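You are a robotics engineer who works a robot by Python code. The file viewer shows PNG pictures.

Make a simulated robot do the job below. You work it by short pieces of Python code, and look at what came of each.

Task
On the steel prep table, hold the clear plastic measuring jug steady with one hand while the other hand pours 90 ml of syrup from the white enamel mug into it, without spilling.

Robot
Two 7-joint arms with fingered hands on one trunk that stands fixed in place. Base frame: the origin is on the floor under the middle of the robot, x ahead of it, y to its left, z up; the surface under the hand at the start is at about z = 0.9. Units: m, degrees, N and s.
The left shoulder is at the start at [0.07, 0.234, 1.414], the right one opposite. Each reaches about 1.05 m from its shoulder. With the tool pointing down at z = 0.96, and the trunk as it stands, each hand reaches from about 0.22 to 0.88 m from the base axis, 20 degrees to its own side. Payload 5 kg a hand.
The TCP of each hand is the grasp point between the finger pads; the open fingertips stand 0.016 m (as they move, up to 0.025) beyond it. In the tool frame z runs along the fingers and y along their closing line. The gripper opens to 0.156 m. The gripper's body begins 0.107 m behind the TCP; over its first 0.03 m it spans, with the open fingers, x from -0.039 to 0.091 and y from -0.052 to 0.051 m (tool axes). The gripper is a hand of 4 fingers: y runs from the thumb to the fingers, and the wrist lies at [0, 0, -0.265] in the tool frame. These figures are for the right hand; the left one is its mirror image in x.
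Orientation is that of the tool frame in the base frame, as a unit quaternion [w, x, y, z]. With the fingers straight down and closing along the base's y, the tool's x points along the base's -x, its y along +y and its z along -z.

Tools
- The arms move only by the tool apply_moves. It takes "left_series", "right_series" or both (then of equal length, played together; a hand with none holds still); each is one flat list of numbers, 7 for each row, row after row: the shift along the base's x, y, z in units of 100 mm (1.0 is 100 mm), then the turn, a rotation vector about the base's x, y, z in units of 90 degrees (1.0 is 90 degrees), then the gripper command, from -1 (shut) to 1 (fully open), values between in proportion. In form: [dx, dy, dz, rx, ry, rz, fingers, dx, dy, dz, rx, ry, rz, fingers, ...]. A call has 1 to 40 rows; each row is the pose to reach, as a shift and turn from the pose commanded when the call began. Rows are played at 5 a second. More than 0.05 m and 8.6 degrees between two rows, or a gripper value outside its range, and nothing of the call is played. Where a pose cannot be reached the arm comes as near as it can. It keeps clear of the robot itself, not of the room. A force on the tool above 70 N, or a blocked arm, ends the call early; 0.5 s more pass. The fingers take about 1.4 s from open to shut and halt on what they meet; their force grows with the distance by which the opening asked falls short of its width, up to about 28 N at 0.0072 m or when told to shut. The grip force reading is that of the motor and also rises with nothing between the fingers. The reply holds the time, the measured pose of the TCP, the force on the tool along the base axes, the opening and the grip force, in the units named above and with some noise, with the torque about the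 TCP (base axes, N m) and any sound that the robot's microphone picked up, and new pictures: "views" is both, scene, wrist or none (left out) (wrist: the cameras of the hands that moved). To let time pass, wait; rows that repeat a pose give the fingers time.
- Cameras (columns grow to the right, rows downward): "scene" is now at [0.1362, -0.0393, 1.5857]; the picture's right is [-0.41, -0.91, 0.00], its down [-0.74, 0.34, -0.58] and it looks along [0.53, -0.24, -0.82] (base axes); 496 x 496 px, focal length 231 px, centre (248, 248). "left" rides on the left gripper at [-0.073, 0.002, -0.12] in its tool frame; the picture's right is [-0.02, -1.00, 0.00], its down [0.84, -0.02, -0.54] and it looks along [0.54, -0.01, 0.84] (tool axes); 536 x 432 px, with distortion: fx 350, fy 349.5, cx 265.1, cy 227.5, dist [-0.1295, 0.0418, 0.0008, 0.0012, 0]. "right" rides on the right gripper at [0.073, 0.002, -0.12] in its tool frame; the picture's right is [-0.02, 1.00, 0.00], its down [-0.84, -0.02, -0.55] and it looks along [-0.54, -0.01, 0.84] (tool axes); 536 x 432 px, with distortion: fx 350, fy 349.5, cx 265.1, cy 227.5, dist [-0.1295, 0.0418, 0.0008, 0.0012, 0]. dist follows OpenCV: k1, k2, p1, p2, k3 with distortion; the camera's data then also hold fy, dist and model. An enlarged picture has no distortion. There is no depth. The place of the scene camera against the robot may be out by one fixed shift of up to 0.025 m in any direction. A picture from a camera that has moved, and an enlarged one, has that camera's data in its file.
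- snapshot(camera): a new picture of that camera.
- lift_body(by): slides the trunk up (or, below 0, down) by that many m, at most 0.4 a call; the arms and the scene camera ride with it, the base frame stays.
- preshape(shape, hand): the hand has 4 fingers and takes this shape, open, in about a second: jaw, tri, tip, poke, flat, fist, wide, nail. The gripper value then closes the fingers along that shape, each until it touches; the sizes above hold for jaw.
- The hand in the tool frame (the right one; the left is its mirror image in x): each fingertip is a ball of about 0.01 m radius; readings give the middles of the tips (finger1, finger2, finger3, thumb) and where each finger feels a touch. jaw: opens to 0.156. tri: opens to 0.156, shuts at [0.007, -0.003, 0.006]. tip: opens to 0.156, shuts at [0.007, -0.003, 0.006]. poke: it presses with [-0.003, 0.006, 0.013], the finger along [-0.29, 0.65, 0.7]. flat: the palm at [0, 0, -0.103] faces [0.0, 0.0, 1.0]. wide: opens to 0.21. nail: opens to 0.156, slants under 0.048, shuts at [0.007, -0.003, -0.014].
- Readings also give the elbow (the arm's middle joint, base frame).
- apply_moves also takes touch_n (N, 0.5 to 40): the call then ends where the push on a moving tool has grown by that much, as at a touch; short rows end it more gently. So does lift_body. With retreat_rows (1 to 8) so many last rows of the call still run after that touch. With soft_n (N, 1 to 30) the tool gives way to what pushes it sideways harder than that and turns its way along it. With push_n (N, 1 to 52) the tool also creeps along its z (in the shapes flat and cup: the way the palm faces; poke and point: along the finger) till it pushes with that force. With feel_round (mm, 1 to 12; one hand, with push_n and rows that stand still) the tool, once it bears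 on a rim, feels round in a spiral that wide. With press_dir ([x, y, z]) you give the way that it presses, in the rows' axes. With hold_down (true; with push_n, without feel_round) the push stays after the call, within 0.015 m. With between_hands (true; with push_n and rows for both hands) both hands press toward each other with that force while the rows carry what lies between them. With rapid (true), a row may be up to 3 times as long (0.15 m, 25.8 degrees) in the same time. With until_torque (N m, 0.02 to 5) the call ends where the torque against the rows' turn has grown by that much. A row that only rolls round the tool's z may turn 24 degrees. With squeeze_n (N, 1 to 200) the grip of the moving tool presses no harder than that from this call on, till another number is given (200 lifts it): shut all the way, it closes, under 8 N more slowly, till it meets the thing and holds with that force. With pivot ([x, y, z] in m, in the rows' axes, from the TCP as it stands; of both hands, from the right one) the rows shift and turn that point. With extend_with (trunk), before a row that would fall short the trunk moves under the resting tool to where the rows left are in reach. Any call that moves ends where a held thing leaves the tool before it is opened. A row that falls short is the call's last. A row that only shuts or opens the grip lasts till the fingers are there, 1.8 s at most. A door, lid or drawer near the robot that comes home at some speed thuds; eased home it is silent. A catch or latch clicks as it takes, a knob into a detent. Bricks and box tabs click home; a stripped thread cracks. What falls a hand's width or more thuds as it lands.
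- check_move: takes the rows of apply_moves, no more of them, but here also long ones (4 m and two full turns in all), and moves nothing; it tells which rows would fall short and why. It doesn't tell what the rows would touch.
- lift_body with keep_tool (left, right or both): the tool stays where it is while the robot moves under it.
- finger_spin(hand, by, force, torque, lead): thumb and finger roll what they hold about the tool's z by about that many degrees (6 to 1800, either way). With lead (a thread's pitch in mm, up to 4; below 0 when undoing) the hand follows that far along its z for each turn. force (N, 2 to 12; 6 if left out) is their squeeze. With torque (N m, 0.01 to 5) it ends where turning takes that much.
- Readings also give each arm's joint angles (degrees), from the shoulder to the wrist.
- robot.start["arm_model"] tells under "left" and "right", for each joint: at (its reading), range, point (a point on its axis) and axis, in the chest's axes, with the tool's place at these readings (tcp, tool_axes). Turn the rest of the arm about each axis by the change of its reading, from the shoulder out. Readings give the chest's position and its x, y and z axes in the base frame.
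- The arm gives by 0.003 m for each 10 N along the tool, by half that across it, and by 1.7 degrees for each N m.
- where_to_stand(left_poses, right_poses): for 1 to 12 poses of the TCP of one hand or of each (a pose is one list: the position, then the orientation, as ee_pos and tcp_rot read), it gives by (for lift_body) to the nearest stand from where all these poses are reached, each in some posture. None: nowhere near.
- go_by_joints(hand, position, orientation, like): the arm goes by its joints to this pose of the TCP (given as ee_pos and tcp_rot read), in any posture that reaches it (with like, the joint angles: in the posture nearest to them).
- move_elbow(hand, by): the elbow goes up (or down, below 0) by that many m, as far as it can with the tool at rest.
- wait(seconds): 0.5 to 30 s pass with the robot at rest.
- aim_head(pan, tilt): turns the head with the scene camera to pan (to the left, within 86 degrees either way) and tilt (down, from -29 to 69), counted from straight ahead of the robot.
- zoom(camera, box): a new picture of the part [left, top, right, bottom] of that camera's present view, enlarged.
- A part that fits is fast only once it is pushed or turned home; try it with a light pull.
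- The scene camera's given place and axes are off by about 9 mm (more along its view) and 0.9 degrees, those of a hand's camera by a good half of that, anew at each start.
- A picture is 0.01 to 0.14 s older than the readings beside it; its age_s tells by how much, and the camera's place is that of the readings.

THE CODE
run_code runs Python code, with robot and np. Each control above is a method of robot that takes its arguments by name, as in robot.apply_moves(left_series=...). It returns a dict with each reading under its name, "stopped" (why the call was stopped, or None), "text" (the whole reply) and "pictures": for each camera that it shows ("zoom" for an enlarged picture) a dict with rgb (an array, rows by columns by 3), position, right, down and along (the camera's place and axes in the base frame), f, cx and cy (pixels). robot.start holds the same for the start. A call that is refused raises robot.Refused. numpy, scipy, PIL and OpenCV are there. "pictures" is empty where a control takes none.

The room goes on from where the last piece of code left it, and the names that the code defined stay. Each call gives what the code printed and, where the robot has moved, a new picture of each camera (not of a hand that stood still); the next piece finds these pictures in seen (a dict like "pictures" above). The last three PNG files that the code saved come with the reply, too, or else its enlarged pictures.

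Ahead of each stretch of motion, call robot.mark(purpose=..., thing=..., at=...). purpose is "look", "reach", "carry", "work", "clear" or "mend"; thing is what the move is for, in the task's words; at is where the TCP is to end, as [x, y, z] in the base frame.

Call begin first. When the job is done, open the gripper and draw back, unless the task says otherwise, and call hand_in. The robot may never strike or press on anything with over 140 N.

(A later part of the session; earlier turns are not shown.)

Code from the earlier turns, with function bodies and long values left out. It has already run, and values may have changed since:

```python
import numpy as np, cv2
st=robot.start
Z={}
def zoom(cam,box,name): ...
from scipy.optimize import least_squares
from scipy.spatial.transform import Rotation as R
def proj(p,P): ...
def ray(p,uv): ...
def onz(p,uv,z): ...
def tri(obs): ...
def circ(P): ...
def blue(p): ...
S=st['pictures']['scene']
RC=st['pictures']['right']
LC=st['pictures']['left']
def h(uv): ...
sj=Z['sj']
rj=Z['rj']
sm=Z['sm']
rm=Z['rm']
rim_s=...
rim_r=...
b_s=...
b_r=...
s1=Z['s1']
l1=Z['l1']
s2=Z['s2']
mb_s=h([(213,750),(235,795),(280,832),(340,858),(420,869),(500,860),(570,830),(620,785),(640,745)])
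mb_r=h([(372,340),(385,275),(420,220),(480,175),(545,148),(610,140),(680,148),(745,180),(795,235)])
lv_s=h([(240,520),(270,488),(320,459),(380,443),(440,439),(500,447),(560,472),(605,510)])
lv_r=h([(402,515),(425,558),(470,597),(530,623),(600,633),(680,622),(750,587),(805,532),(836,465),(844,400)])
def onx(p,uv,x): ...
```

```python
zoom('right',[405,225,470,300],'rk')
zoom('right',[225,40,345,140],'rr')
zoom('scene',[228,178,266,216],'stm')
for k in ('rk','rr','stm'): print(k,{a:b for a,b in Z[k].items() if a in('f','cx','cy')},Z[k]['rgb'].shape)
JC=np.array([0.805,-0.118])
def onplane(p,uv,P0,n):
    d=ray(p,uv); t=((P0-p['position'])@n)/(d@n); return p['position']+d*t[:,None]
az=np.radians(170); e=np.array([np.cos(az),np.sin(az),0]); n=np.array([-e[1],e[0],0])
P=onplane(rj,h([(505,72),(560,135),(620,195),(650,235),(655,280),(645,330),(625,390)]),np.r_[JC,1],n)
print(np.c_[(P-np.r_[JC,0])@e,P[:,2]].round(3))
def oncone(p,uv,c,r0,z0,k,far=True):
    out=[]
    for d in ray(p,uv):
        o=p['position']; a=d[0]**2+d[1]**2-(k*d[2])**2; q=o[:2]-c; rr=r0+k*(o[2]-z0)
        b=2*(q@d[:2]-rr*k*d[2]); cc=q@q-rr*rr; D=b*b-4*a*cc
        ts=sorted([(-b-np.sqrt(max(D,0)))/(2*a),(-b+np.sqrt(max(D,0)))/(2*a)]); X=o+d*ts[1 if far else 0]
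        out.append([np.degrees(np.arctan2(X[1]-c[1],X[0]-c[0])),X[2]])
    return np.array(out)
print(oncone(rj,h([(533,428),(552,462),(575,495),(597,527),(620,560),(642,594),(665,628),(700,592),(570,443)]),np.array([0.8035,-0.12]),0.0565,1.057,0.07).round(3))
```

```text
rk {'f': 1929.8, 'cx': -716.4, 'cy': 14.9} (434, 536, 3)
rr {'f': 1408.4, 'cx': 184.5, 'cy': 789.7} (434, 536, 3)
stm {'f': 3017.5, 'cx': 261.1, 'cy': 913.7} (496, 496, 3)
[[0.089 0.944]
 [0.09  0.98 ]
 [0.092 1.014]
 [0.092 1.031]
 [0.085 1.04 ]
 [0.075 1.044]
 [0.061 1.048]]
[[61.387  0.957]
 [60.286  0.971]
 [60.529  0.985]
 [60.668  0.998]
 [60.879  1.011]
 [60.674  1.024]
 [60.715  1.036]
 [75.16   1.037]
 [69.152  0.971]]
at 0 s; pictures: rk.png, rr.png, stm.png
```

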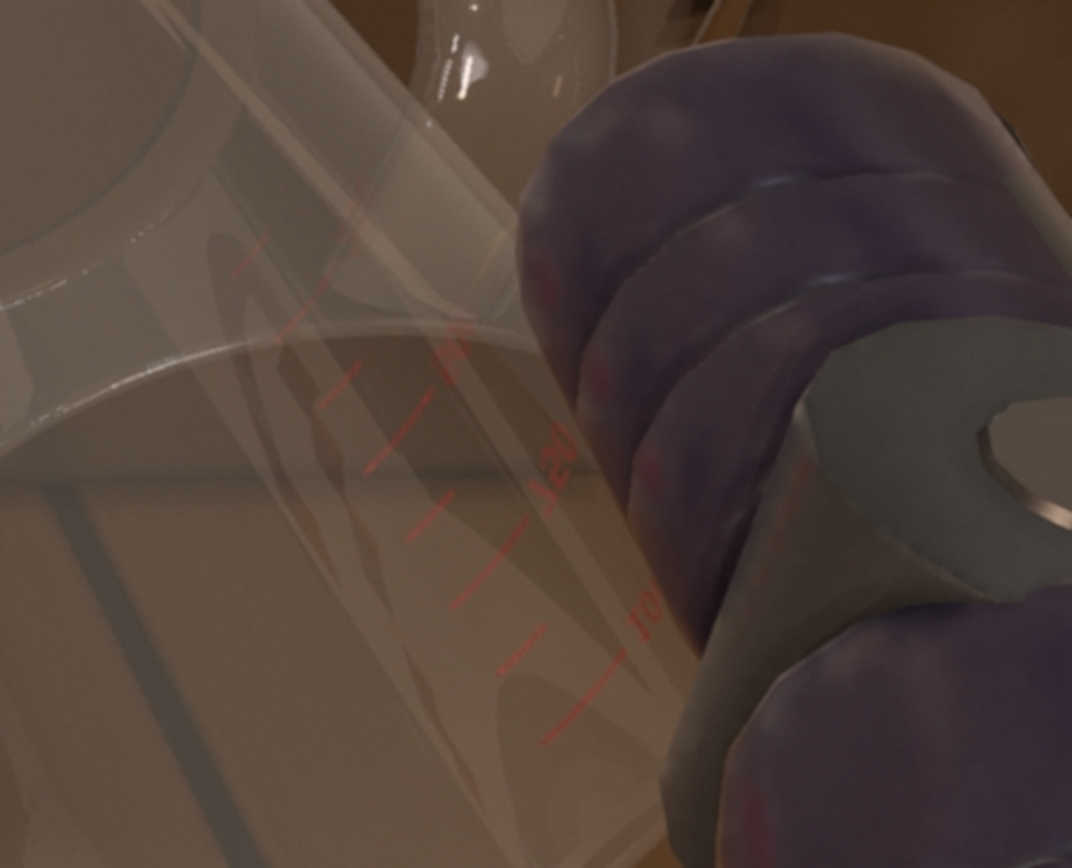

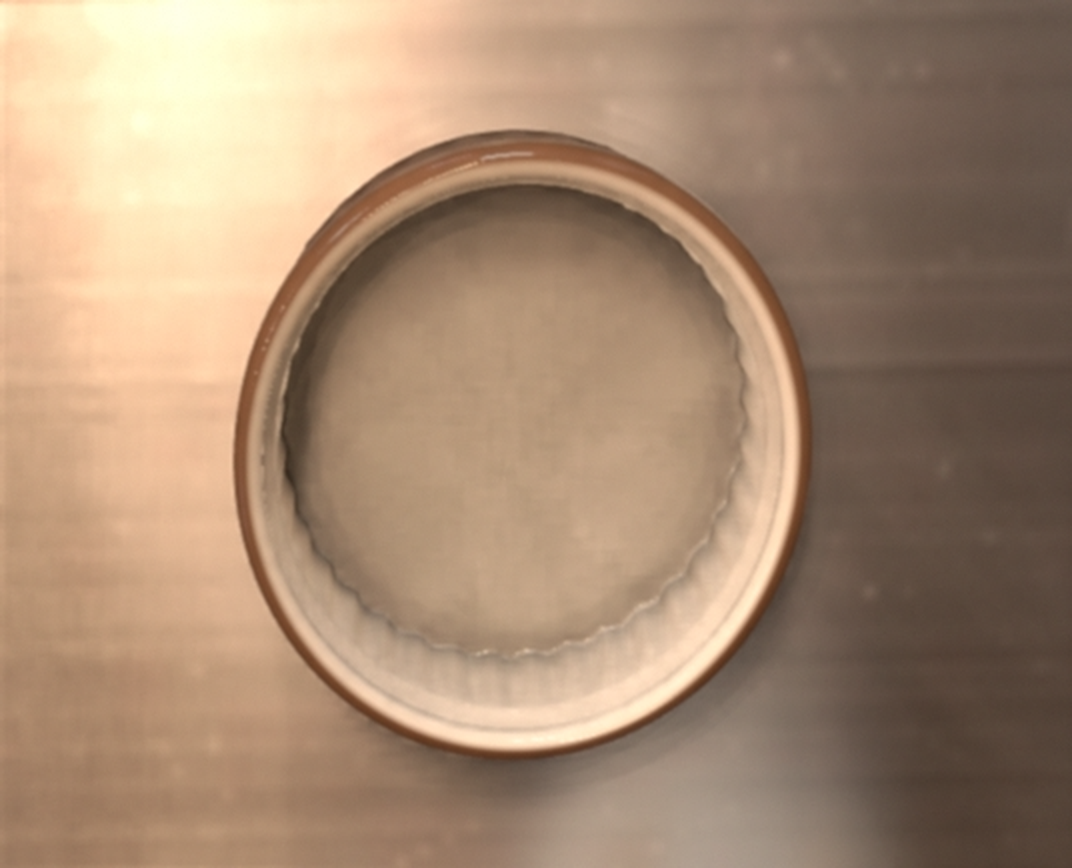

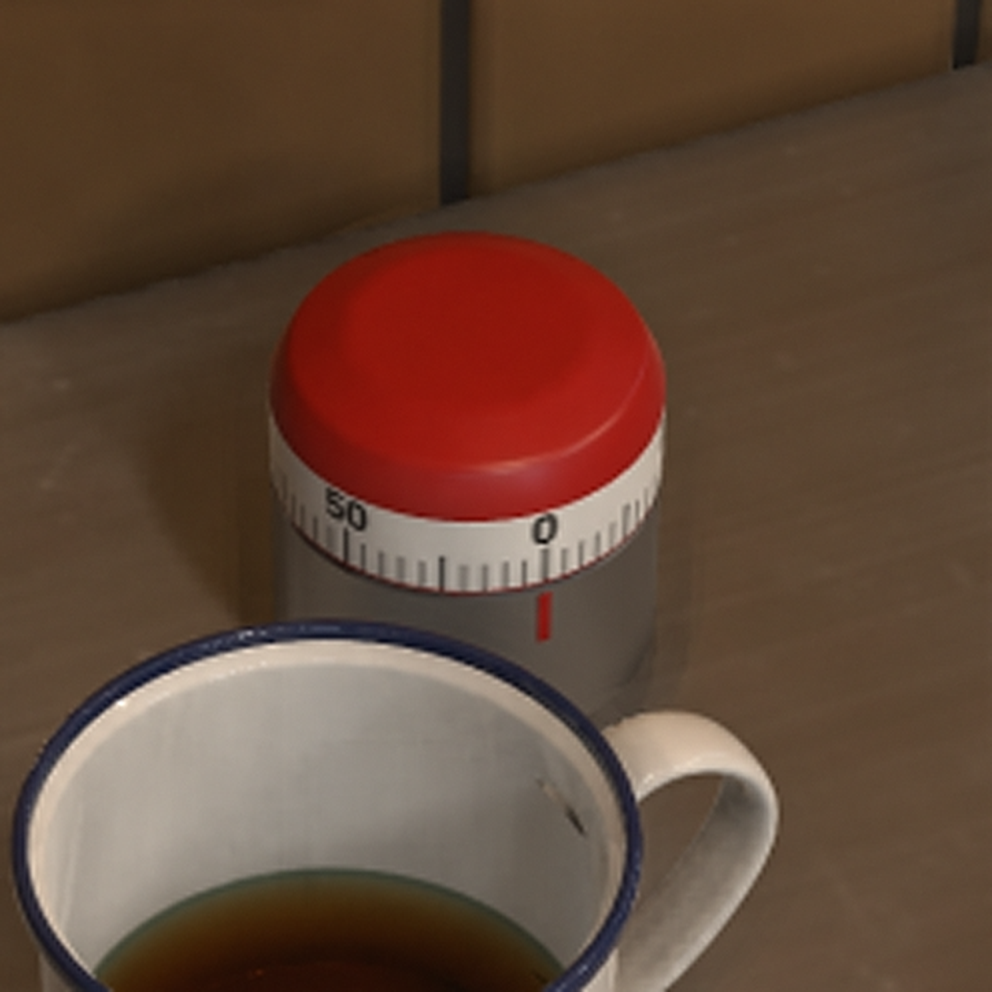

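```python
rr=Z['rr']
print('ramekin',circ(onz(rr,h([(235,460),(260,320),(330,215),(500,143),(680,190),(775,300),(811,440),(780,590),(680,705),(520,760),(370,715),(265,590)]),0.953)))
print('timer',circ(onz(Z['stm'],h([(270,400),(300,462),(370,505),(470,522),(560,508),(630,465),(665,400)]),0.963)))
# finger joints
def toolpts(uv,x):
    P=onx(s2,h(uv),x); return np.c_[P[:,1]+0.3171,1.278-P[:,2]].round(3)
print(toolpts([(140,965),(522,870)],0.5323))
print(toolpts([(157,912),(197,802),(545,820)],0.521), toolpts([(290,635),(530,730),(490,620)],0.5323))
AM=st['arm_model']
def fk(side,q,chest=np.array([0.0006,-0.0007,1.415])):
    m=AM[side]; T=np.eye(4); pts=[]
    for i in range(7):
        a=np.array(m['axis'][i]); p=np.array(m['point'][i])
        pts.append((T@np.r_[p,1])[:3]+chest)
        Ri=R.from_rotvec(a/np.linalg.norm(a)*np.radians(q[i]-m['at'][i])).as_matrix(); Ti=np.eye(4); Ti[:3,:3]=Ri; Ti[:3,3]=p-Ri@p; T=T@Ti
    return (T@np.r_[m['tcp'],1])[:3]+chest, T[:3,:3]@np.array(m['tool_axes']).T, np.array(pts)
def ik(side,P,Rm,q0,w=1e-3):
    lo,hi=np.array(AM[side]['range']).T
    def f(q):
        p,r,_=fk(side,q); return np.r_[(p-P)*10,R.from_matrix(r@Rm.T).as_rotvec()*2,w*np.radians(q-q0)]
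    s=least_squares(f,np.clip(q0,lo+3.1,hi-3.1),bounds=(lo+3,hi-3)); return s.x,np.linalg.norm(s.fun[:6])
def orient(side,az,sl):
    az,sl=np.radians([az,sl]); z=np.array([np.cos(az)*np.cos(sl),np.sin(az)*np.cos(sl),-np.sin(sl)])
    up=np.array([np.cos(az)*np.sin(sl),np.sin(az)*np.sin(sl),np.cos(sl)]); x=up if side=='right' else -up
    return np.c_[x,np.cross(z,x),z]
def Rz(a): return R.from_euler('z',a,degrees=True).as_matrix()
def ev(a): return np.array([np.cos(np.radians(a)),np.sin(np.radians(a)),0])
def q2m(q): return R.from_quat(np.r_[q[1:],q[0]]).as_matrix()
def m2q(M): q=R.from_matrix(M).as_quat(); return np.r_[q[3],q[:3]]
MR=np.array([0.686,-0.258,0.988]); JR=np.array([0.8035,-0.119,1.057])
PHI,AL=65,50
Gp=np.array([0.686,-0.258,0.957])+0.002*ev(PHI); GR=orient('right',PHI,AL)
def pourpose(lip,paz,delta,th):
    Y=Rz(paz-(PHI+delta)); T=R.from_rotvec(ev(paz+90)*np.radians(th)).as_matrix()@Y
    lip0=MR+0.043*ev(PHI+delta); return lip+T@(Gp-lip0),T@GR,T
q=np.array(st['right_joint angles']); P0=np.array(st['right_ee_pos']);R0=q2m(st['right_tcp_rot'])
rv=R.from_matrix(GR@R0.T).as_rotvec(); print(np.degrees(np.linalg.norm(rv)))
for t in np.linspace(0,1,9):
    q,e_=ik('right',P0+(Gp-P0)*t,R.from_rotvec(rv*t).as_matrix()@R0,q); pts=fk('right',q)[2]; print(q.round(),round(e_,3),pts[3].round(2),pts[5].round(2))
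qg=q
for paz,de in [(60,0),(75,20),(80,30),(60,30),(90,30)]:
    q=qg; print(paz,de)
    for th in (0,20,40,55,70):
        p,r,T=pourpose(JR-0.028*ev(paz)+[0,0,0.035+max(0,50-th)*0.001],paz,de,th)
        q,e_=ik('right',p,r,q); pts=fk('right',q)[2]; print('  ',th,p.round(3),q.round(),round(e_,3),pts[3].round(2),pts[5].round(2))
```

```text
ramekin (array([ 0.571085  , -0.29469507]), np.float64(0.04363257966519608), np.float64(0.0005241956034244239))
timer (array([ 0.78818797, -0.32641574]), np.float64(0.030258627277943297), np.float64(0.00011916825320367532))
[[ 0.084  0.   ]
 [-0.089  0.005]]
[[ 0.083 -0.028]
 [ 0.069 -0.066]
 [-0.084 -0.023]] [[ 0.033 -0.107]
 [-0.075 -0.054]
 [-0.046 -0.097]]
119.24583200012678
[-20. 129.  18. 101. -55.  77. 111.] 0.0 [ 0.18 -0.5   1.62] [ 0.55 -0.32  1.54]
[-27. 130.  17.  98. -50.  73. 120.] 0.0 [ 0.2  -0.5   1.61] [ 0.58 -0.33  1.5 ]
[-34. 130.  17.  94. -44.  68. 128.] 0.0 [ 0.23 -0.5   1.59] [ 0.6  -0.35  1.46]
[-41. 130.  17.  91. -38.  63. 136.] 0.0 [ 0.25 -0.5   1.57] [ 0.62 -0.37  1.41]
[-48. 129.  18.  89. -32.  58. 143.] 0.0 [ 0.26 -0.5   1.55] [ 0.63 -0.39  1.36]
[-55. 129.  19.  87. -25.  51. 149.] 0.0 [ 0.27 -0.5   1.52] [ 0.63 -0.4   1.31]
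[-62. 128.  21.  85. -18.  45. 155.] 0.0 [ 0.28 -0.5   1.49] [ 0.63 -0.41  1.26]
[-63. 136.  10.  88.  12.  36. 146.] 0.0 [ 0.31 -0.47  1.5 ] [ 0.62 -0.41  1.21]
[-63. 144.   4.  96.  48.  27. 129.] 0.143 [ 0.34 -0.44  1.52] [ 0.6  -0.4   1.17]
60 0
   0 [ 0.769 -0.179  1.111] [-58. 144.  16.  88.  19.  29. 169.] 0.077 [ 0.33 -0.43  1.54] [ 0.68 -0.33  1.31]
   20 [ 0.765 -0.186  1.107] [-54. 144.  13.  91.  13.  25. 169.] 0.67 [ 0.32 -0.43  1.56] [ 0.66 -0.33  1.31]
   40 [ 0.764 -0.188  1.105] [-53. 144.  11.  92.   7.  24. 169.] 1.289 [ 0.32 -0.44  1.56] [ 0.65 -0.33  1.31]
   55 [ 0.765 -0.186  1.108] [-53. 144.  11.  90.   0.  27. 169.] 1.769 [ 0.32 -0.44  1.56] [ 0.65 -0.33  1.32]
   70 [ 0.768 -0.181  1.12 ] [-54. 144.  15.  82. -12.  37. 169.] 2.254 [ 0.32 -0.43  1.56] [ 0.68 -0.34  1.34]
75 20
   0 [ 0.786 -0.186  1.111] [-58. 144.  16.  88.  23.  25. 169.] 0.114 [ 0.33 -0.43  1.54] [ 0.68 -0.33  1.3 ]
   20 [ 0.784 -0.194  1.107] [-54. 144.  14.  94.  15.  15. 169.] 0.612 [ 0.32 -0.43  1.56] [ 0.65 -0.32  1.31]
   40 [ 0.784 -0.196  1.105] [-52. 144.  12.  97.   7.   8. 169.] 1.158 [ 0.32 -0.44  1.57] [ 0.63 -0.31  1.3 ]
   55 [ 0.784 -0.194  1.108] [-51. 144.  11.  98.   1.   5. 169.] 1.594 [ 0.31 -0.44  1.57] [ 0.62 -0.3   1.3 ]
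   70 [ 0.786 -0.188  1.12 ] [-49. 144.  10.  97.  -8.   7. 169.] 2.05 [ 0.31 -0.44  1.58] [ 0.62 -0.31  1.31]
80 30
   0 [ 0.792 -0.187  1.111] [-57. 144.  16.  91.  27.  20. 169.] 0.129 [ 0.33 -0.43  1.55] [ 0.67 -0.33  1.3 ]
   20 [ 0.791 -0.195  1.107] [-54. 144.  14.  97.  18.   7. 169.] 0.577 [ 0.32 -0.43  1.56] [ 0.64 -0.3   1.3 ]
   40 [ 0.791 -0.198  1.105] [-63. 144.  45.  98.  86. -50.  94.] 0.296 [ 0.35 -0.42  1.53] [ 0.68 -0.2   1.36]
   55 [ 0.791 -0.195  1.108] [-63. 144.  46. 102.  78. -58.  96.] 0.597 [ 0.35 -0.42  1.53] [ 0.66 -0.17  1.36]
   70 [ 0.792 -0.189  1.12 ] [-63. 144.  47. 105.  71. -66.  94.] 0.908 [ 0.35 -0.42  1.53] [ 0.64 -0.15  1.37]
60 30
   0 [ 0.77  -0.179  1.111] [-52. 144.  20. 107.  58.  -7. 155.] 0.0 [ 0.32 -0.43  1.57] [ 0.62 -0.26  1.31]
   20 [ 0.766 -0.187  1.107] [-59. 144.  40. 102.  87. -40. 121.] 0.0 [ 0.34 -0.42  1.54] [ 0.66 -0.2   1.35]
   40 [ 0.765 -0.188  1.105] [-63. 144.  47. 101.  85. -57. 116.] 0.361 [ 0.35 -0.42  1.53] [ 0.66 -0.17  1.36]
   55 [ 0.766 -0.186  1.108] [-63. 144.  48. 103.  83. -65. 113.] 0.731 [ 0.35 -0.42  1.53] [ 0.65 -0.16  1.37]
   70 [ 0.769 -0.181  1.12 ] [-63. 144.  50. 104.  81. -72. 109.] 1.103 [ 0.35 -0.42  1.53] [ 0.64 -0.14  1.38]
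90 30
   0 [ 0.805 -0.188  1.111] [-63. 144.  20.  79.  18.  33. 169.] 0.146 [ 0.34 -0.43  1.52] [ 0.7  -0.35  1.3 ]
   20 [ 0.805 -0.196  1.107] [-58. 144.  17.  87.   8.  20. 169.] 0.532 [ 0.33 -0.43  1.54] [ 0.68 -0.32  1.31]
   40 [ 0.805 -0.199  1.105] [-55. 144.  15.  91.  -2.  10. 169.] 0.987 [ 0.33 -0.43  1.55] [ 0.65 -0.31  1.3 ]
   55 [ 0.805 -0.196  1.108] [-54. 144.  14.  92.  -9.   6. 169.] 1.366 [ 0.32 -0.43  1.56] [ 0.64 -0.3   1.3 ]
   70 [ 0.805 -0.19   1.12 ] [-52. 144.  14.  92. -19.   6. 169.] 1.766 [ 0.32 -0.43  1.57] [ 0.63 -0.3   1.31]
at 0 s; pictures: none, as the robot has not moved
```

```python
def margin(side,q):
    lo,hi=np.array(AM[side]['range']).T; return np.minimum(q-lo,hi-q).min()
def ik2(side,P,Rm,q0,w=0.01,wl=0.03):
    lo,hi=np.array(AM[side]['range']).T; mid=(lo+hi)/2; hw=(hi-lo)/2
    def f(q):
        p,r,_=fk(side,q); return np.r_[(p-P)*10,R.from_matrix(r@Rm.T).as_rotvec()*2,w*np.radians(q-q0),wl*((q-mid)/hw)**4]
    s=least_squares(f,np.clip(q0,lo+1.1,hi-1.1),bounds=(lo+1,hi-1),max_nfev=40); return s.x,np.linalg.norm(s.fun[:6])
FL=np.diag([-1.,-1,1])
import time;t0=time.time()
for name,F in (('under',FL),('top',np.eye(3))):
    q=np.array(st['right_joint angles']); rv=R.from_matrix(GR@F@R0.T).as_rotvec(); print(name,np.degrees(np.linalg.norm(rv)))
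    for t in np.linspace(0,1,6):
        q,e_=ik2('right',P0+(Gp-P0)*t,R.from_rotvec(rv*t).as_matrix()@R0,q); pts=fk('right',q)[2]; print(q.round(),round(e_,3),pts[3].round(2),pts[5].round(2))
    qg=q
    for paz,de in [(60,0),(75,25),(50,20)]:
        q=qg; print(paz,de)
        for th in (0,20,40,55,70):
            p,r,T=pourpose(JR-0.028*ev(paz)+[0,0,0.035+max(0,50-th)*0.001],paz,de,th)
            q,e_=ik2('right',p,r@F,q); pts=fk('right',q)[2]; print('  ',th,p.round(3),q.round(),round(e_,3),pts[3].round(2),pts[5].round(2))
print(time.time()-t0)
```

```text
under 75.24998429237097
[-24. 124.  24. 101. -60.  81. 113.] 0.0 [ 0.18 -0.52  1.59] [ 0.55 -0.32  1.54]
[-29. 120.  23. 103. -64.  67. 101.] 0.0 [ 0.19 -0.53  1.56] [ 0.55 -0.33  1.48]
[-35. 120.  20. 103. -61.  52.  84.] 0.0 [ 0.2  -0.53  1.55] [ 0.55 -0.35  1.4 ]
[-44. 122.  16. 100. -48.  36.  57.] 0.0 [ 0.23 -0.53  1.53] [ 0.56 -0.37  1.33]
[-57. 127.  14.  95. -15.  26.  13.] 0.001 [ 0.27 -0.51  1.51] [ 0.58 -0.39  1.24]
[-65. 146.   3.  93.  49.  31. -50.] 0.048 [ 0.35 -0.43  1.51] [ 0.61 -0.41  1.16]
60 0
   0 [ 0.769 -0.179  1.111] [-60. 141.  22.  84.   4.  31.   1.] 0.001 [ 0.33 -0.44  1.53] [ 0.68 -0.33  1.31]
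   20 [ 0.765 -0.186  1.107] [-65. 146.  34.  71. -35.  48.  36.] 0.003 [ 0.36 -0.42  1.52] [ 0.72 -0.26  1.36]
   40 [ 0.764 -0.188  1.105] [-65. 146.  42.  73. -57.  58.  52.] 0.415 [ 0.36 -0.41  1.52] [ 0.71 -0.22  1.38]
   55 [ 0.765 -0.186  1.108] [-65. 146.  46.  74. -67.  66.  58.] 0.775 [ 0.36 -0.41  1.52] [ 0.7  -0.2   1.39]
   70 [ 0.768 -0.181  1.12 ] [-65. 146.  50.  76. -75.  73.  61.] 1.155 [ 0.36 -0.41  1.53] [ 0.69 -0.17  1.4 ]
75 25
   0 [ 0.786 -0.186  1.111] [-59. 142.  21.  86.   3.  24.  10.] 0.001 [ 0.33 -0.44  1.53] [ 0.68 -0.32  1.31]
   20 [ 0.784 -0.194  1.107] [-63. 145.  35.  76. -49.  39.  53.] 0.001 [ 0.35 -0.42  1.53] [ 0.7  -0.25  1.35]
   40 [ 0.784 -0.196  1.105] [-65. 146.  45.  76. -75.  53.  69.] 0.283 [ 0.36 -0.41  1.52] [ 0.68 -0.19  1.36]
   55 [ 0.784 -0.194  1.108] [-65. 146.  49.  80. -87.  61.  73.] 0.604 [ 0.36 -0.41  1.52] [ 0.67 -0.17  1.37]
   70 [ 0.786 -0.188  1.12 ] [-65. 146.  53.  83. -96.  68.  73.] 0.934 [ 0.36 -0.41  1.53] [ 0.65 -0.14  1.37]
50 20
   0 [ 0.76  -0.172  1.111] [-56. 136.  29. 109.  62. -16. -35.] 0.001 [ 0.31 -0.46  1.54] [ 0.61 -0.26  1.31]
   20 [ 0.754 -0.179  1.107] [-61. 142.  44. 102.  91. -43. -61.] 0.001 [ 0.34 -0.43  1.53] [ 0.66 -0.2   1.35]
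   40 [ 0.753 -0.18   1.105] [-65. 146.  50.  97.  94. -61. -67.] 0.28 [ 0.36 -0.41  1.53] [ 0.68 -0.17  1.37]
   55 [ 0.755 -0.178  1.108] [-65. 146.  52.  97.  93. -68. -70.] 0.675 [ 0.36 -0.41  1.53] [ 0.68 -0.15  1.38]
   70 [ 0.758 -0.174  1.12 ] [-65. 146.  54.  98.  92. -76. -73.] 1.077 [ 0.36 -0.41  1.53] [ 0.67 -0.14  1.39]
top 119.24583200012678
[-24. 124.  24. 101. -60.  81. 113.] 0.0 [ 0.18 -0.52  1.59] [ 0.55 -0.32  1.54]
[-35. 126.  23.  95. -51.  73. 127.] 0.0 [ 0.22 -0.51  1.58] [ 0.6  -0.35  1.47]
[-43. 129.  18.  91. -38.  63. 138.] 0.0 [ 0.25 -0.5   1.56] [ 0.62 -0.38  1.4 ]
[-50. 133.  12.  88. -19.  51. 144.] 0.001 [ 0.28 -0.49  1.55] [ 0.63 -0.4   1.32]
[-59. 136.   9.  88.   5.  40. 145.] 0.001 [ 0.31 -0.47  1.52] [ 0.63 -0.41  1.24]
[-65. 146.   3.  93.  49.  31. 130.] 0.049 [ 0.35 -0.43  1.51] [ 0.61 -0.41  1.16]
60 0
   0 [ 0.769 -0.179  1.111] [-57. 146.  15.  87.  19.  31. 171.] 0.02 [ 0.34 -0.42  1.55] [ 0.68 -0.33  1.31]
   20 [ 0.765 -0.186  1.107] [-54. 146.  12.  90.  13.  27. 171.] 0.614 [ 0.33 -0.42  1.56] [ 0.67 -0.33  1.31]
   40 [ 0.764 -0.188  1.105] [-53. 146.  11.  90.   6.  27. 171.] 1.233 [ 0.33 -0.43  1.57] [ 0.66 -0.33  1.31]
   55 [ 0.765 -0.186  1.108] [-53. 146.  11.  87.  -1.  31. 171.] 1.71 [ 0.33 -0.43  1.57] [ 0.67 -0.33  1.32]
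   70 [ 0.768 -0.181  1.12 ] [-56. 146.  17.  78. -15.  43. 171.] 2.187 [ 0.33 -0.42  1.55] [ 0.7  -0.33  1.35]
75 25
   0 [ 0.786 -0.186  1.111] [-56. 146.  14.  91.  27.  21. 171.] 0.069 [ 0.33 -0.42  1.56] [ 0.67 -0.32  1.31]
   20 [ 0.784 -0.194  1.107] [-52. 146.  12.  97.  19.  10. 171.] 0.562 [ 0.32 -0.42  1.57] [ 0.64 -0.3   1.31]
   40 [ 0.784 -0.196  1.105] [-51. 146.  11. 100.  11.   1. 171.] 1.104 [ 0.32 -0.43  1.58] [ 0.62 -0.29  1.3 ]
   55 [ 0.784 -0.194  1.108] [-65. 146.  49.  98.  84. -62.  93.] 0.536 [ 0.36 -0.41  1.52] [ 0.67 -0.16  1.37]
   70 [ 0.786 -0.188  1.12 ] [-65. 146.  50. 101.  78. -70.  92.] 0.87 [ 0.36 -0.41  1.53] [ 0.66 -0.14  1.37]
50 20
   0 [ 0.76  -0.172  1.111] [-58. 134.  32. 109.  64. -18. 142.] 0.001 [ 0.3  -0.47  1.53] [ 0.61 -0.26  1.31]
   20 [ 0.754 -0.179  1.107] [-61. 142.  44. 102.  91. -43. 119.] 0.001 [ 0.34 -0.43  1.53] [ 0.66 -0.2   1.35]
   40 [ 0.753 -0.18   1.105] [-65. 146.  50.  97.  94. -61. 113.] 0.279 [ 0.36 -0.41  1.53] [ 0.68 -0.17  1.37]
   55 [ 0.755 -0.178  1.108] [-65. 146.  52.  97.  93. -68. 110.] 0.674 [ 0.36 -0.41  1.53] [ 0.68 -0.15  1.38]
   70 [ 0.758 -0.174  1.12 ] [-65. 146.  54.  98.  92. -76. 107.] 1.076 [ 0.36 -0.41  1.53] [ 0.67 -0.14  1.39]
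3.7433109283447266
at 0 s; pictures: none, as the robot has not moved
```

```python
def chain(q,F,paz,de,verbose=True):
    ms=[]
    for th in (0,20,40,55,70):
        p,r,T=pourpose(JR-0.028*ev(paz)+[0,0,0.035+max(0,50-th)*0.001],paz,de,th)
        q,e_=ik2('right',p,r@F,q); pts=fk('right',q)[2]; ms.append(margin('right',q))
        if verbose: print('  ',th,p.round(3),q.round(),round(e_,3),pts[3].round(2),pts[5].round(2))
    return min(ms)
for name,F in (('under',FL),('top',np.eye(3))):
  sols=[]
  for q0 in ([50,30,-40,70,0,30,0],[50,30,-40,70,120,-30,0],[50,30,-40,70,-120,-30,0],[50,30,-40,70,0,30,150],[50,30,-40,70,0,30,-150],[50,30,-40,70,-100,60,100]):
    q,e_=ik2('right',Gp,GR@F,np.array(q0,float))
    if e_<0.01 and all(np.abs(q-s).max()>40 for s in sols):
        sols.append(q); pts=fk('right',q)[2]; print(name,q.round(),pts[3].round(2))
        for paz,de in [(60,0),(70,25)]:
            print(paz,de); chain(q,F,paz,de)
```

```text
under [ 50.  61. -73.  75. -61.  48.  15.] [ 0.23 -0.53  1.29]
60 0
   0 [ 0.769 -0.179  1.111] [ 67.  52. -73.  73. -72.  56.  39.] 0.0 [ 0.29 -0.49  1.33] [ 0.68 -0.33  1.31]
   20 [ 0.765 -0.186  1.107] [ 79.  44. -83.  67. -84.  71.  50.] 0.0 [ 0.34 -0.46  1.37] [ 0.72 -0.26  1.36]
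   40 [ 0.764 -0.188  1.105] [ 89.  30. -95.  53. -87.  85.  53.] 0.0 [ 0.39 -0.38  1.41] [ 0.76 -0.19  1.37]
   55 [ 0.765 -0.186  1.108] [  92.   16. -104.   37.  -88.   95.   50.] 0.0 [ 0.42 -0.3   1.42] [ 0.8  -0.13  1.36]
   70 [ 0.768 -0.181  1.12 ] [  86.   -5.  -73.    5. -131.  106.   37.] 0.047 [ 0.42 -0.17  1.4 ] [ 0.83 -0.07  1.35]
70 25
   0 [ 0.781 -0.184  1.111] [ 67.  55. -74.  79. -84.  49.  61.] 0.0 [ 0.29 -0.5   1.34] [ 0.66 -0.3   1.31]
   20 [ 0.778 -0.192  1.107] [ 79.  47. -83.  76. -98.  65.  71.] 0.0 [ 0.33 -0.47  1.37] [ 0.68 -0.24  1.35]
   40 [ 0.777 -0.194  1.105] [  89.   35.  -94.   68. -103.   78.   74.] 0.0 [ 0.38 -0.41  1.41] [ 0.71 -0.16  1.36]
   55 [ 0.778 -0.192  1.108] [  94.   24. -104.   58. -104.   87.   73.] 0.0 [ 0.4  -0.35  1.43] [ 0.74 -0.09  1.35]
   70 [ 0.78  -0.186  1.12 ] [  95.   10. -111.   44. -105.   95.   68.] 0.0 [ 0.42 -0.27  1.43] [ 0.76 -0.03  1.33]
under [  35.   58.  -50.   94.   93.  -53. -139.] [ 0.21 -0.52  1.26]
60 0
   0 [ 0.769 -0.179  1.111] [  53.   50.  -53.   93.   86.  -63. -119.] 0.0 [ 0.28 -0.49  1.28] [ 0.68 -0.33  1.31]
   20 [ 0.765 -0.186  1.107] [  70.   44.  -70.   87.   83.  -76. -111.] 0.0 [ 0.33 -0.46  1.33] [ 0.72 -0.26  1.36]
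   40 [ 0.764 -0.188  1.105] [  87.   33.  -91.   75.   88.  -86. -108.] 0.0 [ 0.38 -0.4   1.4 ] [ 0.76 -0.19  1.37]
   55 [ 0.765 -0.186  1.108] [  93.   19. -104.   59.   94.  -94. -110.] 0.0 [ 0.41 -0.32  1.43] [ 0.8  -0.13  1.36]
   70 [ 0.768 -0.181  1.12 ] [  89.   -2. -109.   29.   91. -106. -121.] 0.002 [ 0.42 -0.19  1.4 ] [ 0.83 -0.07  1.35]
70 25
   0 [ 0.781 -0.184  1.111] [ 50.  50. -52.  99.  72. -58. -98.] 0.0 [ 0.27 -0.49  1.27] [ 0.66 -0.3   1.31]
   20 [ 0.778 -0.192  1.107] [ 65.  46. -68.  95.  66. -73. -92.] 0.0 [ 0.32 -0.47  1.31] [ 0.68 -0.24  1.35]
   40 [ 0.777 -0.194  1.105] [ 82.  37. -88.  87.  68. -84. -89.] 0.0 [ 0.37 -0.42  1.37] [ 0.71 -0.16  1.36]
   55 [ 0.778 -0.192  1.108] [  91.   26. -103.   78.   73.  -90.  -89.] 0.0 [ 0.4  -0.36  1.41] [ 0.74 -0.09  1.35]
   70 [ 0.78  -0.186  1.12 ] [  95.   13. -114.   66.   78.  -97.  -93.] 0.0 [ 0.42 -0.28  1.43] [ 0.76 -0.03  1.33]
top [ 30.  55. -42.  94.  89. -57.  41.] [ 0.2  -0.51  1.24]
60 0
   0 [ 0.769 -0.179  1.111] [ 49.  47. -47.  93.  83. -66.  61.] 0.0 [ 0.28 -0.48  1.27] [ 0.68 -0.33  1.31]
   20 [ 0.765 -0.186  1.107] [ 68.  44. -67.  87.  81. -78.  69.] 0.0 [ 0.33 -0.45  1.32] [ 0.72 -0.26  1.36]
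   40 [ 0.764 -0.188  1.105] [ 86.  33. -90.  75.  87. -87.  72.] 0.0 [ 0.38 -0.4   1.39] [ 0.76 -0.19  1.37]
   55 [ 0.765 -0.186  1.108] [  93.   19. -104.   59.   94.  -94.   70.] 0.0 [ 0.41 -0.32  1.43] [ 0.8  -0.13  1.36]
   70 [ 0.768 -0.181  1.12 ] [  89.   -2. -109.   29.   91. -106.   59.] 0.002 [ 0.42 -0.19  1.4 ] [ 0.83 -0.07  1.35]
70 25
   0 [ 0.781 -0.184  1.111] [ 45.  47. -45.  99.  68. -62.  81.] 0.0 [ 0.27 -0.48  1.25] [ 0.66 -0.3   1.31]
   20 [ 0.778 -0.192  1.107] [ 61.  45. -63.  95.  63. -75.  87.] 0.0 [ 0.32 -0.46  1.3 ] [ 0.68 -0.24  1.35]
   40 [ 0.777 -0.194  1.105] [ 80.  37. -86.  87.  66. -85.  90.] 0.0 [ 0.37 -0.42  1.36] [ 0.71 -0.16  1.36]
   55 [ 0.778 -0.192  1.108] [  91.   26. -102.   78.   73.  -90.   91.] 0.0 [ 0.4  -0.36  1.41] [ 0.74 -0.09  1.35]
   70 [ 0.78  -0.186  1.12 ] [  95.   13. -113.   66.   78.  -97.   87.] 0.0 [ 0.42 -0.28  1.43] [ 0.76 -0.03  1.33]
top [  95.   57. -140.   81.  -14.   32.  171.] [ 0.28 -0.52  1.41]
60 0
   0 [ 0.769 -0.179  1.111] [ 110.   48. -146.   83.    2.   31.  171.] 0.336 [ 0.31 -0.48  1.47] [ 0.67 -0.35  1.28]
   20 [ 0.765 -0.186  1.107] [ 108.   43. -146.   74.   -6.   40.  171.] 0.927 [ 0.33 -0.46  1.47] [ 0.71 -0.36  1.29]
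   40 [ 0.764 -0.188  1.105] [  86.    9. -146.    3.  -23.   95.  171.] 1.319 [ 0.42 -0.27  1.36] [ 0.84 -0.27  1.35]
   55 [ 0.765 -0.186  1.108] [  88.    4. -146.    3.  -38.   98.  171.] 1.438 [ 0.42 -0.24  1.38] [ 0.85 -0.2   1.37]
   70 [ 0.768 -0.181  1.12 ] [  90.   -3. -146.    3.  -54.  103.  171.] 1.523 [ 0.42 -0.2   1.39] [ 0.84 -0.12  1.37]
70 25
   0 [ 0.781 -0.184  1.111] [ 111.   51. -146.   95.   13.    8.  171.] 0.414 [ 0.3  -0.5   1.47] [ 0.63 -0.32  1.27]
   20 [ 0.778 -0.192  1.107] [ 100.   47. -112.   96.   85.  -53.   93.] 0.002 [ 0.33 -0.47  1.45] [ 0.68 -0.24  1.35]
   40 [ 0.777 -0.194  1.105] [  92.   37. -102.   87.   76.  -77.   93.] 0.0 [ 0.37 -0.42  1.42] [ 0.71 -0.16  1.36]
   55 [ 0.778 -0.192  1.108] [  93.   26. -106.   78.   75.  -88.   91.] 0.0 [ 0.4  -0.36  1.42] [ 0.74 -0.09  1.35]
   70 [ 0.78  -0.186  1.12 ] [  95.   13. -114.   66.   78.  -97.   87.] 0.0 [ 0.42 -0.28  1.43] [ 0.76 -0.03  1.33]
top [  35.   56.  -50.   74.  -75.   55. -162.] [ 0.21 -0.51  1.25]
60 0
   0 [ 0.769 -0.179  1.111] [  55.   48.  -54.   73.  -84.   63. -140.] 0.0 [ 0.29 -0.48  1.29] [ 0.68 -0.33  1.31]
   20 [ 0.765 -0.186  1.107] [  74.   43.  -73.   67.  -90.   75. -130.] 0.0 [ 0.34 -0.45  1.35] [ 0.72 -0.26  1.36]
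   40 [ 0.764 -0.188  1.105] [  88.   31.  -92.   53.  -90.   86. -127.] 0.0 [ 0.39 -0.38  1.4 ] [ 0.76 -0.19  1.37]
   55 [ 0.765 -0.186  1.108] [  92.   16. -104.   37.  -88.   95. -130.] 0.0 [ 0.42 -0.3   1.42] [ 0.8  -0.13  1.36]
   70 [ 0.768 -0.181  1.12 ] [  86.   -5.  -63.    6. -141.  106. -143.] 0.045 [ 0.42 -0.17  1.4 ] [ 0.83 -0.07  1.35]
70 25
   0 [ 0.781 -0.184  1.111] [  56.   51.  -57.   79.  -93.   55. -119.] 0.0 [ 0.28 -0.49  1.3 ] [ 0.66 -0.3   1.31]
   20 [ 0.778 -0.192  1.107] [  74.   47.  -74.   76. -102.   68. -110.] 0.0 [ 0.33 -0.47  1.35] [ 0.68 -0.24  1.35]
   40 [ 0.777 -0.194  1.105] [  88.   35.  -92.   68. -104.   79. -107.] 0.0 [ 0.38 -0.41  1.4 ] [ 0.71 -0.16  1.36]
   55 [ 0.778 -0.192  1.108] [  94.   24. -103.   58. -104.   87. -107.] 0.0 [ 0.4  -0.35  1.43] [ 0.74 -0.09  1.35]
   70 [ 0.78  -0.186  1.12 ] [  95.   10. -111.   44. -105.   95. -112.] 0.0 [ 0.42 -0.27  1.43] [ 0.76 -0.03  1.33]
at 0 s; pictures: none, as the robot has not moved
```

```python
q0=np.array(st['right_joint angles'])
for name,F,seed in (('top',np.eye(3),[35,55,-45,94,89,-57,41]),('top2',np.eye(3),[60,60,-80,94,110,-45,30]),('under',FL,[50,61,-73,75,-61,48,15])):
    Pp=Gp+np.array([0,0,0.10])-0.03*ev(PHI)
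    q1,e_=ik2('right',Pp,GR@F,np.array(seed,float)); print(name,q1.round())
    for t in np.linspace(0,1,9):
        p,r,pts=fk('right',q0+(q1-q0)*t); d=(Pp-P0)/np.linalg.norm(Pp-P0); v=p-P0
        print('  ',p.round(2),'off',round(np.linalg.norm(v-(v@d)*d),2),'z',r[:,2].round(2),'el',pts[3].round(2),'wr',pts[5].round(2))
def fingers(gap):
    yt=gap/2+0.01; k=(yt-0.01)/0.078
    pip=0.045+0.028*k**1.3; dip=yt+0.008-0.013*k
    J=np.array([[0.036,-0.105],[pip,-0.057],[dip,-0.025],[yt,0.006]]); out=[]
    for sx in(-1,1):
        for sy in(-1,1):
            for i in range(3):
                for t in np.linspace(0,1,8):
                    j=J[i]+(J[i+1]-J[i])*t; out.append([sx*0.022,sy*j[0],j[1],[0.013,0.012,0.0105][i]])
    return np.array(out)
def dcyl(P,c,r,zt):
    a=np.linalg.norm(P[:,:2]-c,axis=1)-r; b=P[:,2]-zt
    return np.where((a>0)&(b>0),np.hypot(a,b),np.maximum(a,b))
hp=np.array([[0.04,0.972],[0.052,0.975],[0.064,0.972],[0.070,0.962],[0.068,0.95],[0.058,0.938],[0.042,0.93]])
HP=np.array([np.r_[MR[:2],0]+r*ev(-87)+s*ev(3)+[0,0,z] for r,z in hp for s in(-0.005,0,0.005)])
for al in (35,40,45,50,55):
  for ph in (55,62,69,76):
    row=[]
    for gap in (0.10,0.08):
        f=fingers(gap); P=np.r_[MR[:2],0.956]+0.002*ev(ph)+f[:,:3]@orient('right',ph,al).T
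        row.append([round(1000*(dcyl(P,[0.570,-0.2945],0.044,0.954)-f[:,3]).min()),round(1000*(dcyl(P,[0.783,-0.325],0.031,0.974)-f[:,3]).min()),round(1000*(np.linalg.norm(P[:,None]-HP[None],axis=2).min(1)-f[:,3]-0.002).min())])
    print(al,ph,row)
```

```text
top [ 33.  65. -39. 102.  97. -61.  45.]
   [ 0.55 -0.32  1.28] off 0.0 z [ 0.  0. -1.] el [ 0.18 -0.5   1.62] wr [ 0.55 -0.32  1.54]
   [ 0.61 -0.27  1.33] off 0.09 z [ 0.25  0.45 -0.86] el [ 0.15 -0.53  1.59] wr [ 0.54 -0.39  1.56]
   [ 0.68 -0.28  1.42] off 0.18 z [ 0.54  0.66 -0.52] el [ 0.12 -0.56  1.55] wr [ 0.53 -0.45  1.56]
   [ 0.74 -0.36  1.48] off 0.26 z [ 0.8   0.57 -0.19] el [ 0.1  -0.57  1.5 ] wr [ 0.53 -0.51  1.53]
   [ 0.78 -0.47  1.47] off 0.32 z [ 0.95  0.31 -0.05] el [ 0.1  -0.58  1.46] wr [ 0.53 -0.56  1.49]
   [ 0.8  -0.55  1.38] off 0.35 z [ 0.98  0.09 -0.17] el [ 0.1  -0.59  1.41] wr [ 0.54 -0.57  1.43]
   [ 0.79 -0.54  1.24] off 0.31 z [ 0.89  0.07 -0.45] el [ 0.12 -0.58  1.36] wr [ 0.55 -0.56  1.36]
   [ 0.75 -0.44  1.12] off 0.18 z [ 0.65  0.28 -0.7 ] el [ 0.15 -0.57  1.32] wr [ 0.58 -0.51  1.3 ]
   [ 0.67 -0.28  1.06] off 0.0 z [ 0.27  0.58 -0.77] el [ 0.18 -0.54  1.29] wr [ 0.6  -0.44  1.26]
top2 [ 59.  72. -69. 102. 107. -52.  42.]
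   [ 0.55 -0.32  1.28] off 0.0 z [ 0.  0. -1.] el [ 0.18 -0.5   1.62] wr [ 0.55 -0.32  1.54]
   [ 0.6  -0.28  1.33] off 0.08 z [ 0.24  0.44 -0.87] el [ 0.14 -0.53  1.59] wr [ 0.54 -0.4   1.56]
   [ 0.67 -0.31  1.42] off 0.17 z [ 0.54  0.65 -0.54] el [ 0.1  -0.56  1.56] wr [ 0.53 -0.48  1.56]
   [ 0.72 -0.39  1.48] off 0.25 z [ 0.79  0.57 -0.21] el [ 0.09 -0.57  1.52] wr [ 0.51 -0.54  1.53]
   [ 0.76 -0.5   1.46] off 0.32 z [ 0.94  0.33 -0.07] el [ 0.08 -0.58  1.47] wr [ 0.51 -0.58  1.48]
   [ 0.78 -0.56  1.37] off 0.35 z [ 0.98  0.12 -0.18] el [ 0.09 -0.59  1.43] wr [ 0.53 -0.59  1.42]
   [ 0.79 -0.54  1.23] off 0.3 z [ 0.89  0.12 -0.45] el [ 0.12 -0.58  1.39] wr [ 0.55 -0.57  1.35]
   [ 0.75 -0.43  1.12] off 0.17 z [ 0.65  0.32 -0.68] el [ 0.15 -0.57  1.36] wr [ 0.58 -0.51  1.3 ]
   [ 0.67 -0.28  1.06] off 0.0 z [ 0.27  0.58 -0.77] el [ 0.2  -0.56  1.35] wr [ 0.6  -0.44  1.26]
under [ 54.  69. -69.  83. -62.  55.  21.]
   [ 0.55 -0.32  1.28] off 0.0 z [ 0.  0. -1.] el [ 0.18 -0.5   1.62] wr [ 0.55 -0.32  1.54]
   [ 0.57 -0.39  1.28] off 0.07 z [ 0.09  0.09 -0.99] el [ 0.14 -0.53  1.59] wr [ 0.54 -0.41  1.54]
   [ 0.57 -0.44  1.26] off 0.12 z [ 0.17  0.17 -0.97] el [ 0.11 -0.56  1.55] wr [ 0.52 -0.49  1.52]
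   [ 0.57 -0.47  1.23] off 0.16 z [ 0.23  0.26 -0.94] el [ 0.09 -0.57  1.51] wr [ 0.51 -0.54  1.48]
   [ 0.58 -0.47  1.19] off 0.17 z [ 0.28  0.35 -0.9 ] el [ 0.09 -0.58  1.46] wr [ 0.51 -0.57  1.43]
   [ 0.6  -0.45  1.15] off 0.16 z [ 0.31  0.42 -0.85] el [ 0.1  -0.59  1.42] wr [ 0.52 -0.57  1.37]
   [ 0.62 -0.41  1.11] off 0.12 z [ 0.31  0.49 -0.81] el [ 0.12 -0.58  1.38] wr [ 0.54 -0.54  1.32]
   [ 0.65 -0.35  1.08] off 0.06 z [ 0.3   0.55 -0.78] el [ 0.16 -0.57  1.35] wr [ 0.57 -0.5   1.28]
   [ 0.67 -0.28  1.06] off 0.0 z [ 0.27  0.58 -0.77] el [ 0.2  -0.55  1.33] wr [ 0.6  -0.44  1.26]
35 55 [[0, 17, 0], [1, 26, -5]]
35 62 [[-3, 16, 7], [-1, 25, 3]]
35 69 [[-4, 12, 12], [-1, 20, 9]]
35 76 [[-5, 7, 17], [0, 12, 14]]
40 55 [[4, 17, 2], [5, 26, -3]]
40 62 [[1, 16, 8], [3, 25, 4]]
40 69 [[-2, 12, 13], [2, 20, 10]]
40 76 [[-3, 7, 18], [3, 12, 16]]
45 55 [[7, 17, 3], [9, 27, -2]]
45 62 [[3, 16, 10], [6, 25, 5]]
45 69 [[1, 12, 15], [5, 19, 12]]
45 76 [[-1, 7, 21], [5, 12, 18]]
50 55 [[10, 18, 4], [12, 27, -2]]
50 62 [[6, 16, 11], [9, 25, 6]]
50 69 [[3, 12, 18], [7, 19, 14]]
50 76 [[1, 7, 24], [7, 13, 21]]
55 55 [[13, 18, 5], [15, 27, 0]]
55 62 [[8, 16, 13], [11, 25, 8]]
55 69 [[5, 12, 20], [9, 19, 15]]
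55 76 [[3, 7, 27], [9, 13, 21]]
at 0 s; pictures: none, as the robot has not moved
```

```python
PHI,AL=62,50
GR=orient('right',PHI,AL)@FL; Gp=np.r_[MR[:2],0.957]+0.002*ev(PHI)
cmd={'left':[np.array(st['left_ee_pos']),q2m(st['left_tcp_rot']),1.0],'right':[P0.copy(),R0.copy(),1.0]}
def gv(gap): return float(np.clip(2*gap/0.156-1,-1,1))
def rows(side,poses):
    p0,r0,_=cmd[side]; out=[]
    for p,r,g in poses: out+=list((p-p0)*10)+list(R.from_matrix(r@r0.T).as_rotvec()/(np.pi/2))+[g]
    return [float(x) for x in out]
def sstep(t): return t*t*(3-2*t)
def line(a,b,n,ease=sstep):
    rv=R.from_matrix(b[1]@a[1].T).as_rotvec()
    return [[a[0]+(b[0]-a[0])*s,R.from_rotvec(rv*s).as_matrix()@a[1],a[2]+(b[2]-a[2])*s] for s in ease(np.arange(1,n+1)/n)]
last=None
def play(left=None,right=None,**kw):
    global last
    a={}
    if left is not None: a['left_series']=rows('left',left)
    if right is not None: a['right_series']=rows('right',right)
    r=robot.apply_moves(**a,**kw); last=r
    for s,ps in (('left',left),('right',right)):
        if ps is None: continue
        cmd[s]=list(ps[-1]) if not r['stopped'] else [np.array(r[s+'_ee_pos']),q2m(r[s+'_tcp_rot']),ps[-1][2]]
    return r
def check(left=None,right=None):
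    a={}
    if left is not None: a['left_series']=rows('left',left)
    if right is not None: a['right_series']=rows('right',right)
    return robot.check_move(**a)['text']
HAZ=170; LAZ=-25
LR=orient('left',LAZ,15); Lp=np.r_[JR[:2],0.98]+0.090*ev(HAZ)
Lpre=[Lp-0.08*ev(LAZ)+[0,0,0.06],LR,gv(0.07)]
path=line(cmd['left'],Lpre,17)
q=np.array(st['left_joint angles'])
for p,r,g in path[1::3]+[[Lp,LR,0]]:
    q,e_=ik2('left',p,r,q); pts=fk('left',q)[2]; print(p.round(3),q.round(),round(e_,3),pts[3].round(2),pts[5].round(2))
print(check(left=path+line(Lpre,[Lp,LR,0],6)))
Pp=Gp+np.array([0,0,0.12])-0.04*ev(PHI)
q1,e_=ik2('right',Pp,GR,np.array([54,69,-69,83,-62,55,21.])); print(q1.round(),e_)
robot.mark(purpose='reach',thing='white enamel mug',at=[float(x) for x in Gp])
r=robot.go_by_joints(hand='right',position=[float(x) for x in Pp],orientation=[float(x) for x in m2q(GR)],like=[float(x) for x in q1])
print(r['text'])
cmd['right']=[Pp.copy(),GR.copy(),1.0]; rpre=r
```

```text
[0.582 0.059 1.308] [ 114.   37. -100.   91.  -73.   92.  -38.] 0.0 [0.35 0.42 1.53] [0.57 0.06 1.57]
[0.593 0.036 1.261] [110.  41. -99. 102. -86.  80. -34.] 0.0 [0.34 0.44 1.51] [0.52 0.05 1.52]
[0.608 0.003 1.192] [ 101.   43.  -97.  114. -112.   67.  -24.] 0.0 [0.34 0.45 1.46] [0.47 0.05 1.41]
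[ 0.624 -0.031  1.12 ] [  91.   42. -103.  120. -149.   58.   -6.] 0.001 [0.35 0.44 1.41] [0.42 0.04 1.28]
[ 0.637 -0.059  1.063] [ 122.  -10. -146.  114. -163.   62.   62.] 0.144 [0.38 0.16 1.57] [0.41 0.02 1.17]
[ 0.642 -0.07   1.04 ] [ 116.  -13. -146.  109. -163.   68.   60.] 0.301 [0.39 0.14 1.54] [ 0.4  -0.    1.13]
[ 0.715 -0.103  0.98 ] [ 103.  -13. -146.   89. -163.   58.   51.] 0.394 [0.41 0.14 1.47] [ 0.48 -0.04  1.08]
left hand would fall short: row 14, 15, 16, 17, 18, 19, 20, 21, 22, 23 (row 14: joint 3, 5 at its end (1 is at the shoulder); short by 0.018 m and 5.0 degrees; another posture of the arm reaches the last pose; with extend_with the robot looks for a place from which the rows are in reach)
left fingertips at the last pose, as now bent (base frame): [[0.762, -0.028, 1.0], [0.752, -0.023, 0.957], [0.678, -0.182, 0.957], [0.688, -0.187, 1.0]]
[ 53.  72. -68.  87. -63.  54.  25.] 1.1154712593445167e-05
time_s: 4.4
left_ee_pos: [0.5791, 0.0638, 1.3189]
left_tcp_rot: [0.0, 0.001, 1.0, 0.0]
left_ft_force: [0.4, 0.3, -0.1]
left_wrist_torque: [0.0, 0.02, 0.0]
left_finger_gap: 0.1557
left_gripper_force: 0.0
left_shape: jaw
left_fingertips: [[-0.0213, 0.0881, 0.0059], [0.0221, 0.0876, 0.0069], [0.022, -0.0874, 0.0066], [-0.0222, -0.0874, 0.006]]
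left_joint angles: [95.9, 35.4, -76.0, 88.4, -85.5, 107.5, -35.8]
left_elbow: [0.3728, 0.4127, 1.452]
right_ee_pos: [0.669, -0.2918, 1.0778]
right_tcp_rot: [0.293, -0.485, 0.805, 0.175]
right_ft_force: [-0.9, 0.4, -0.2]
right_wrist_torque: [0.0, -0.04, -0.02]
right_finger_gap: 0.1562
right_gripper_force: 0.1
right_shape: jaw
right_fingertips: [[0.0222, 0.0872, 0.006], [-0.0213, 0.0872, 0.0072], [-0.0216, -0.0862, 0.0061], [0.0211, -0.0869, 0.0066]]
right_joint angles: [50.6, 72.1, -64.3, 86.8, -64.6, 54.4, 25.7]
right_elbow: [0.185, -0.5582, 1.3372]
trunk travel left (down, up): [-0.8, 0.14]
chest position: [-0.0002, -0.0004, 1.415]
chest axes: [[1.0, 0.0, -0.0002], [0.0, 1.0, 0.0001], [0.0002, -0.0001, 1.0]]
head pan, tilt: [-24.4, 54.6]
at 4 s; pictures: scene, right
```

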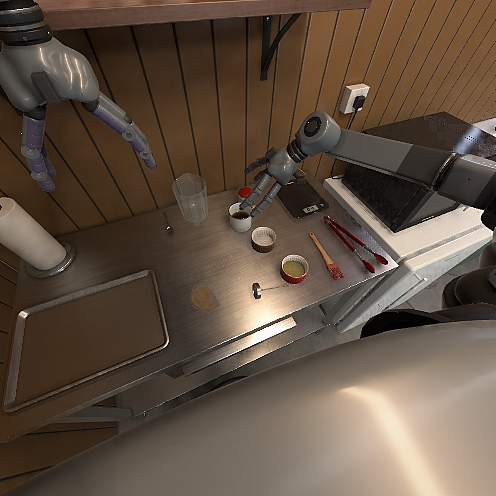

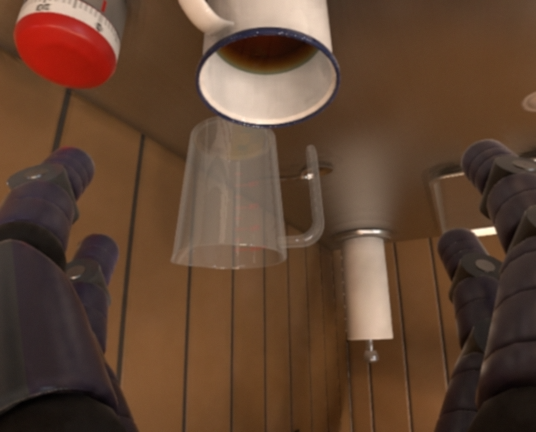

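```python
RC2=seen['right']
zoom('right',[170,0,350,140],'rm2')
zoom('right',[155,110,345,280],'rj2')
zoom('right',[185,112,290,200],'rj2b')
for k in ('rm2','rj2','rj2b'): print(k,{a:b for a,b in Z[k].items() if a!='rgb'},Z[k]['rgb'].shape)
```

```text
rm2 {'position': array([ 0.6032, -0.408 ,  1.1217]), 'right': array([-0.8733,  0.4871,  0.0124]), 'down': array([0.1537, 0.2511, 0.9557]), 'along': array([ 0.4624,  0.8364, -0.2941]), 'f': 979.2, 'cx': 284.2, 'cy': 680.5, 'age_s': 0.04} (434, 536, 3)
rj2 {'position': array([ 0.6032, -0.408 ,  1.1217]), 'right': array([-0.8733,  0.4871,  0.0124]), 'down': array([0.1537, 0.2511, 0.9557]), 'along': array([ 0.4624,  0.8364, -0.2941]), 'f': 870.1, 'cx': 307.6, 'cy': 301.1, 'age_s': 0.04} (434, 536, 3)
rj2b {'position': array([ 0.6032, -0.408 ,  1.1217]), 'right': array([-0.8733,  0.4871,  0.0124]), 'down': array([0.1537, 0.2511, 0.9557]), 'along': array([ 0.4624,  0.8364, -0.2941]), 'f': 1672.9, 'cx': 403.6, 'cy': 565.5, 'age_s': 0.04} (434, 536, 3)
at 4 s; pictures: rm2.png, rj2.png, rj2b.png
```

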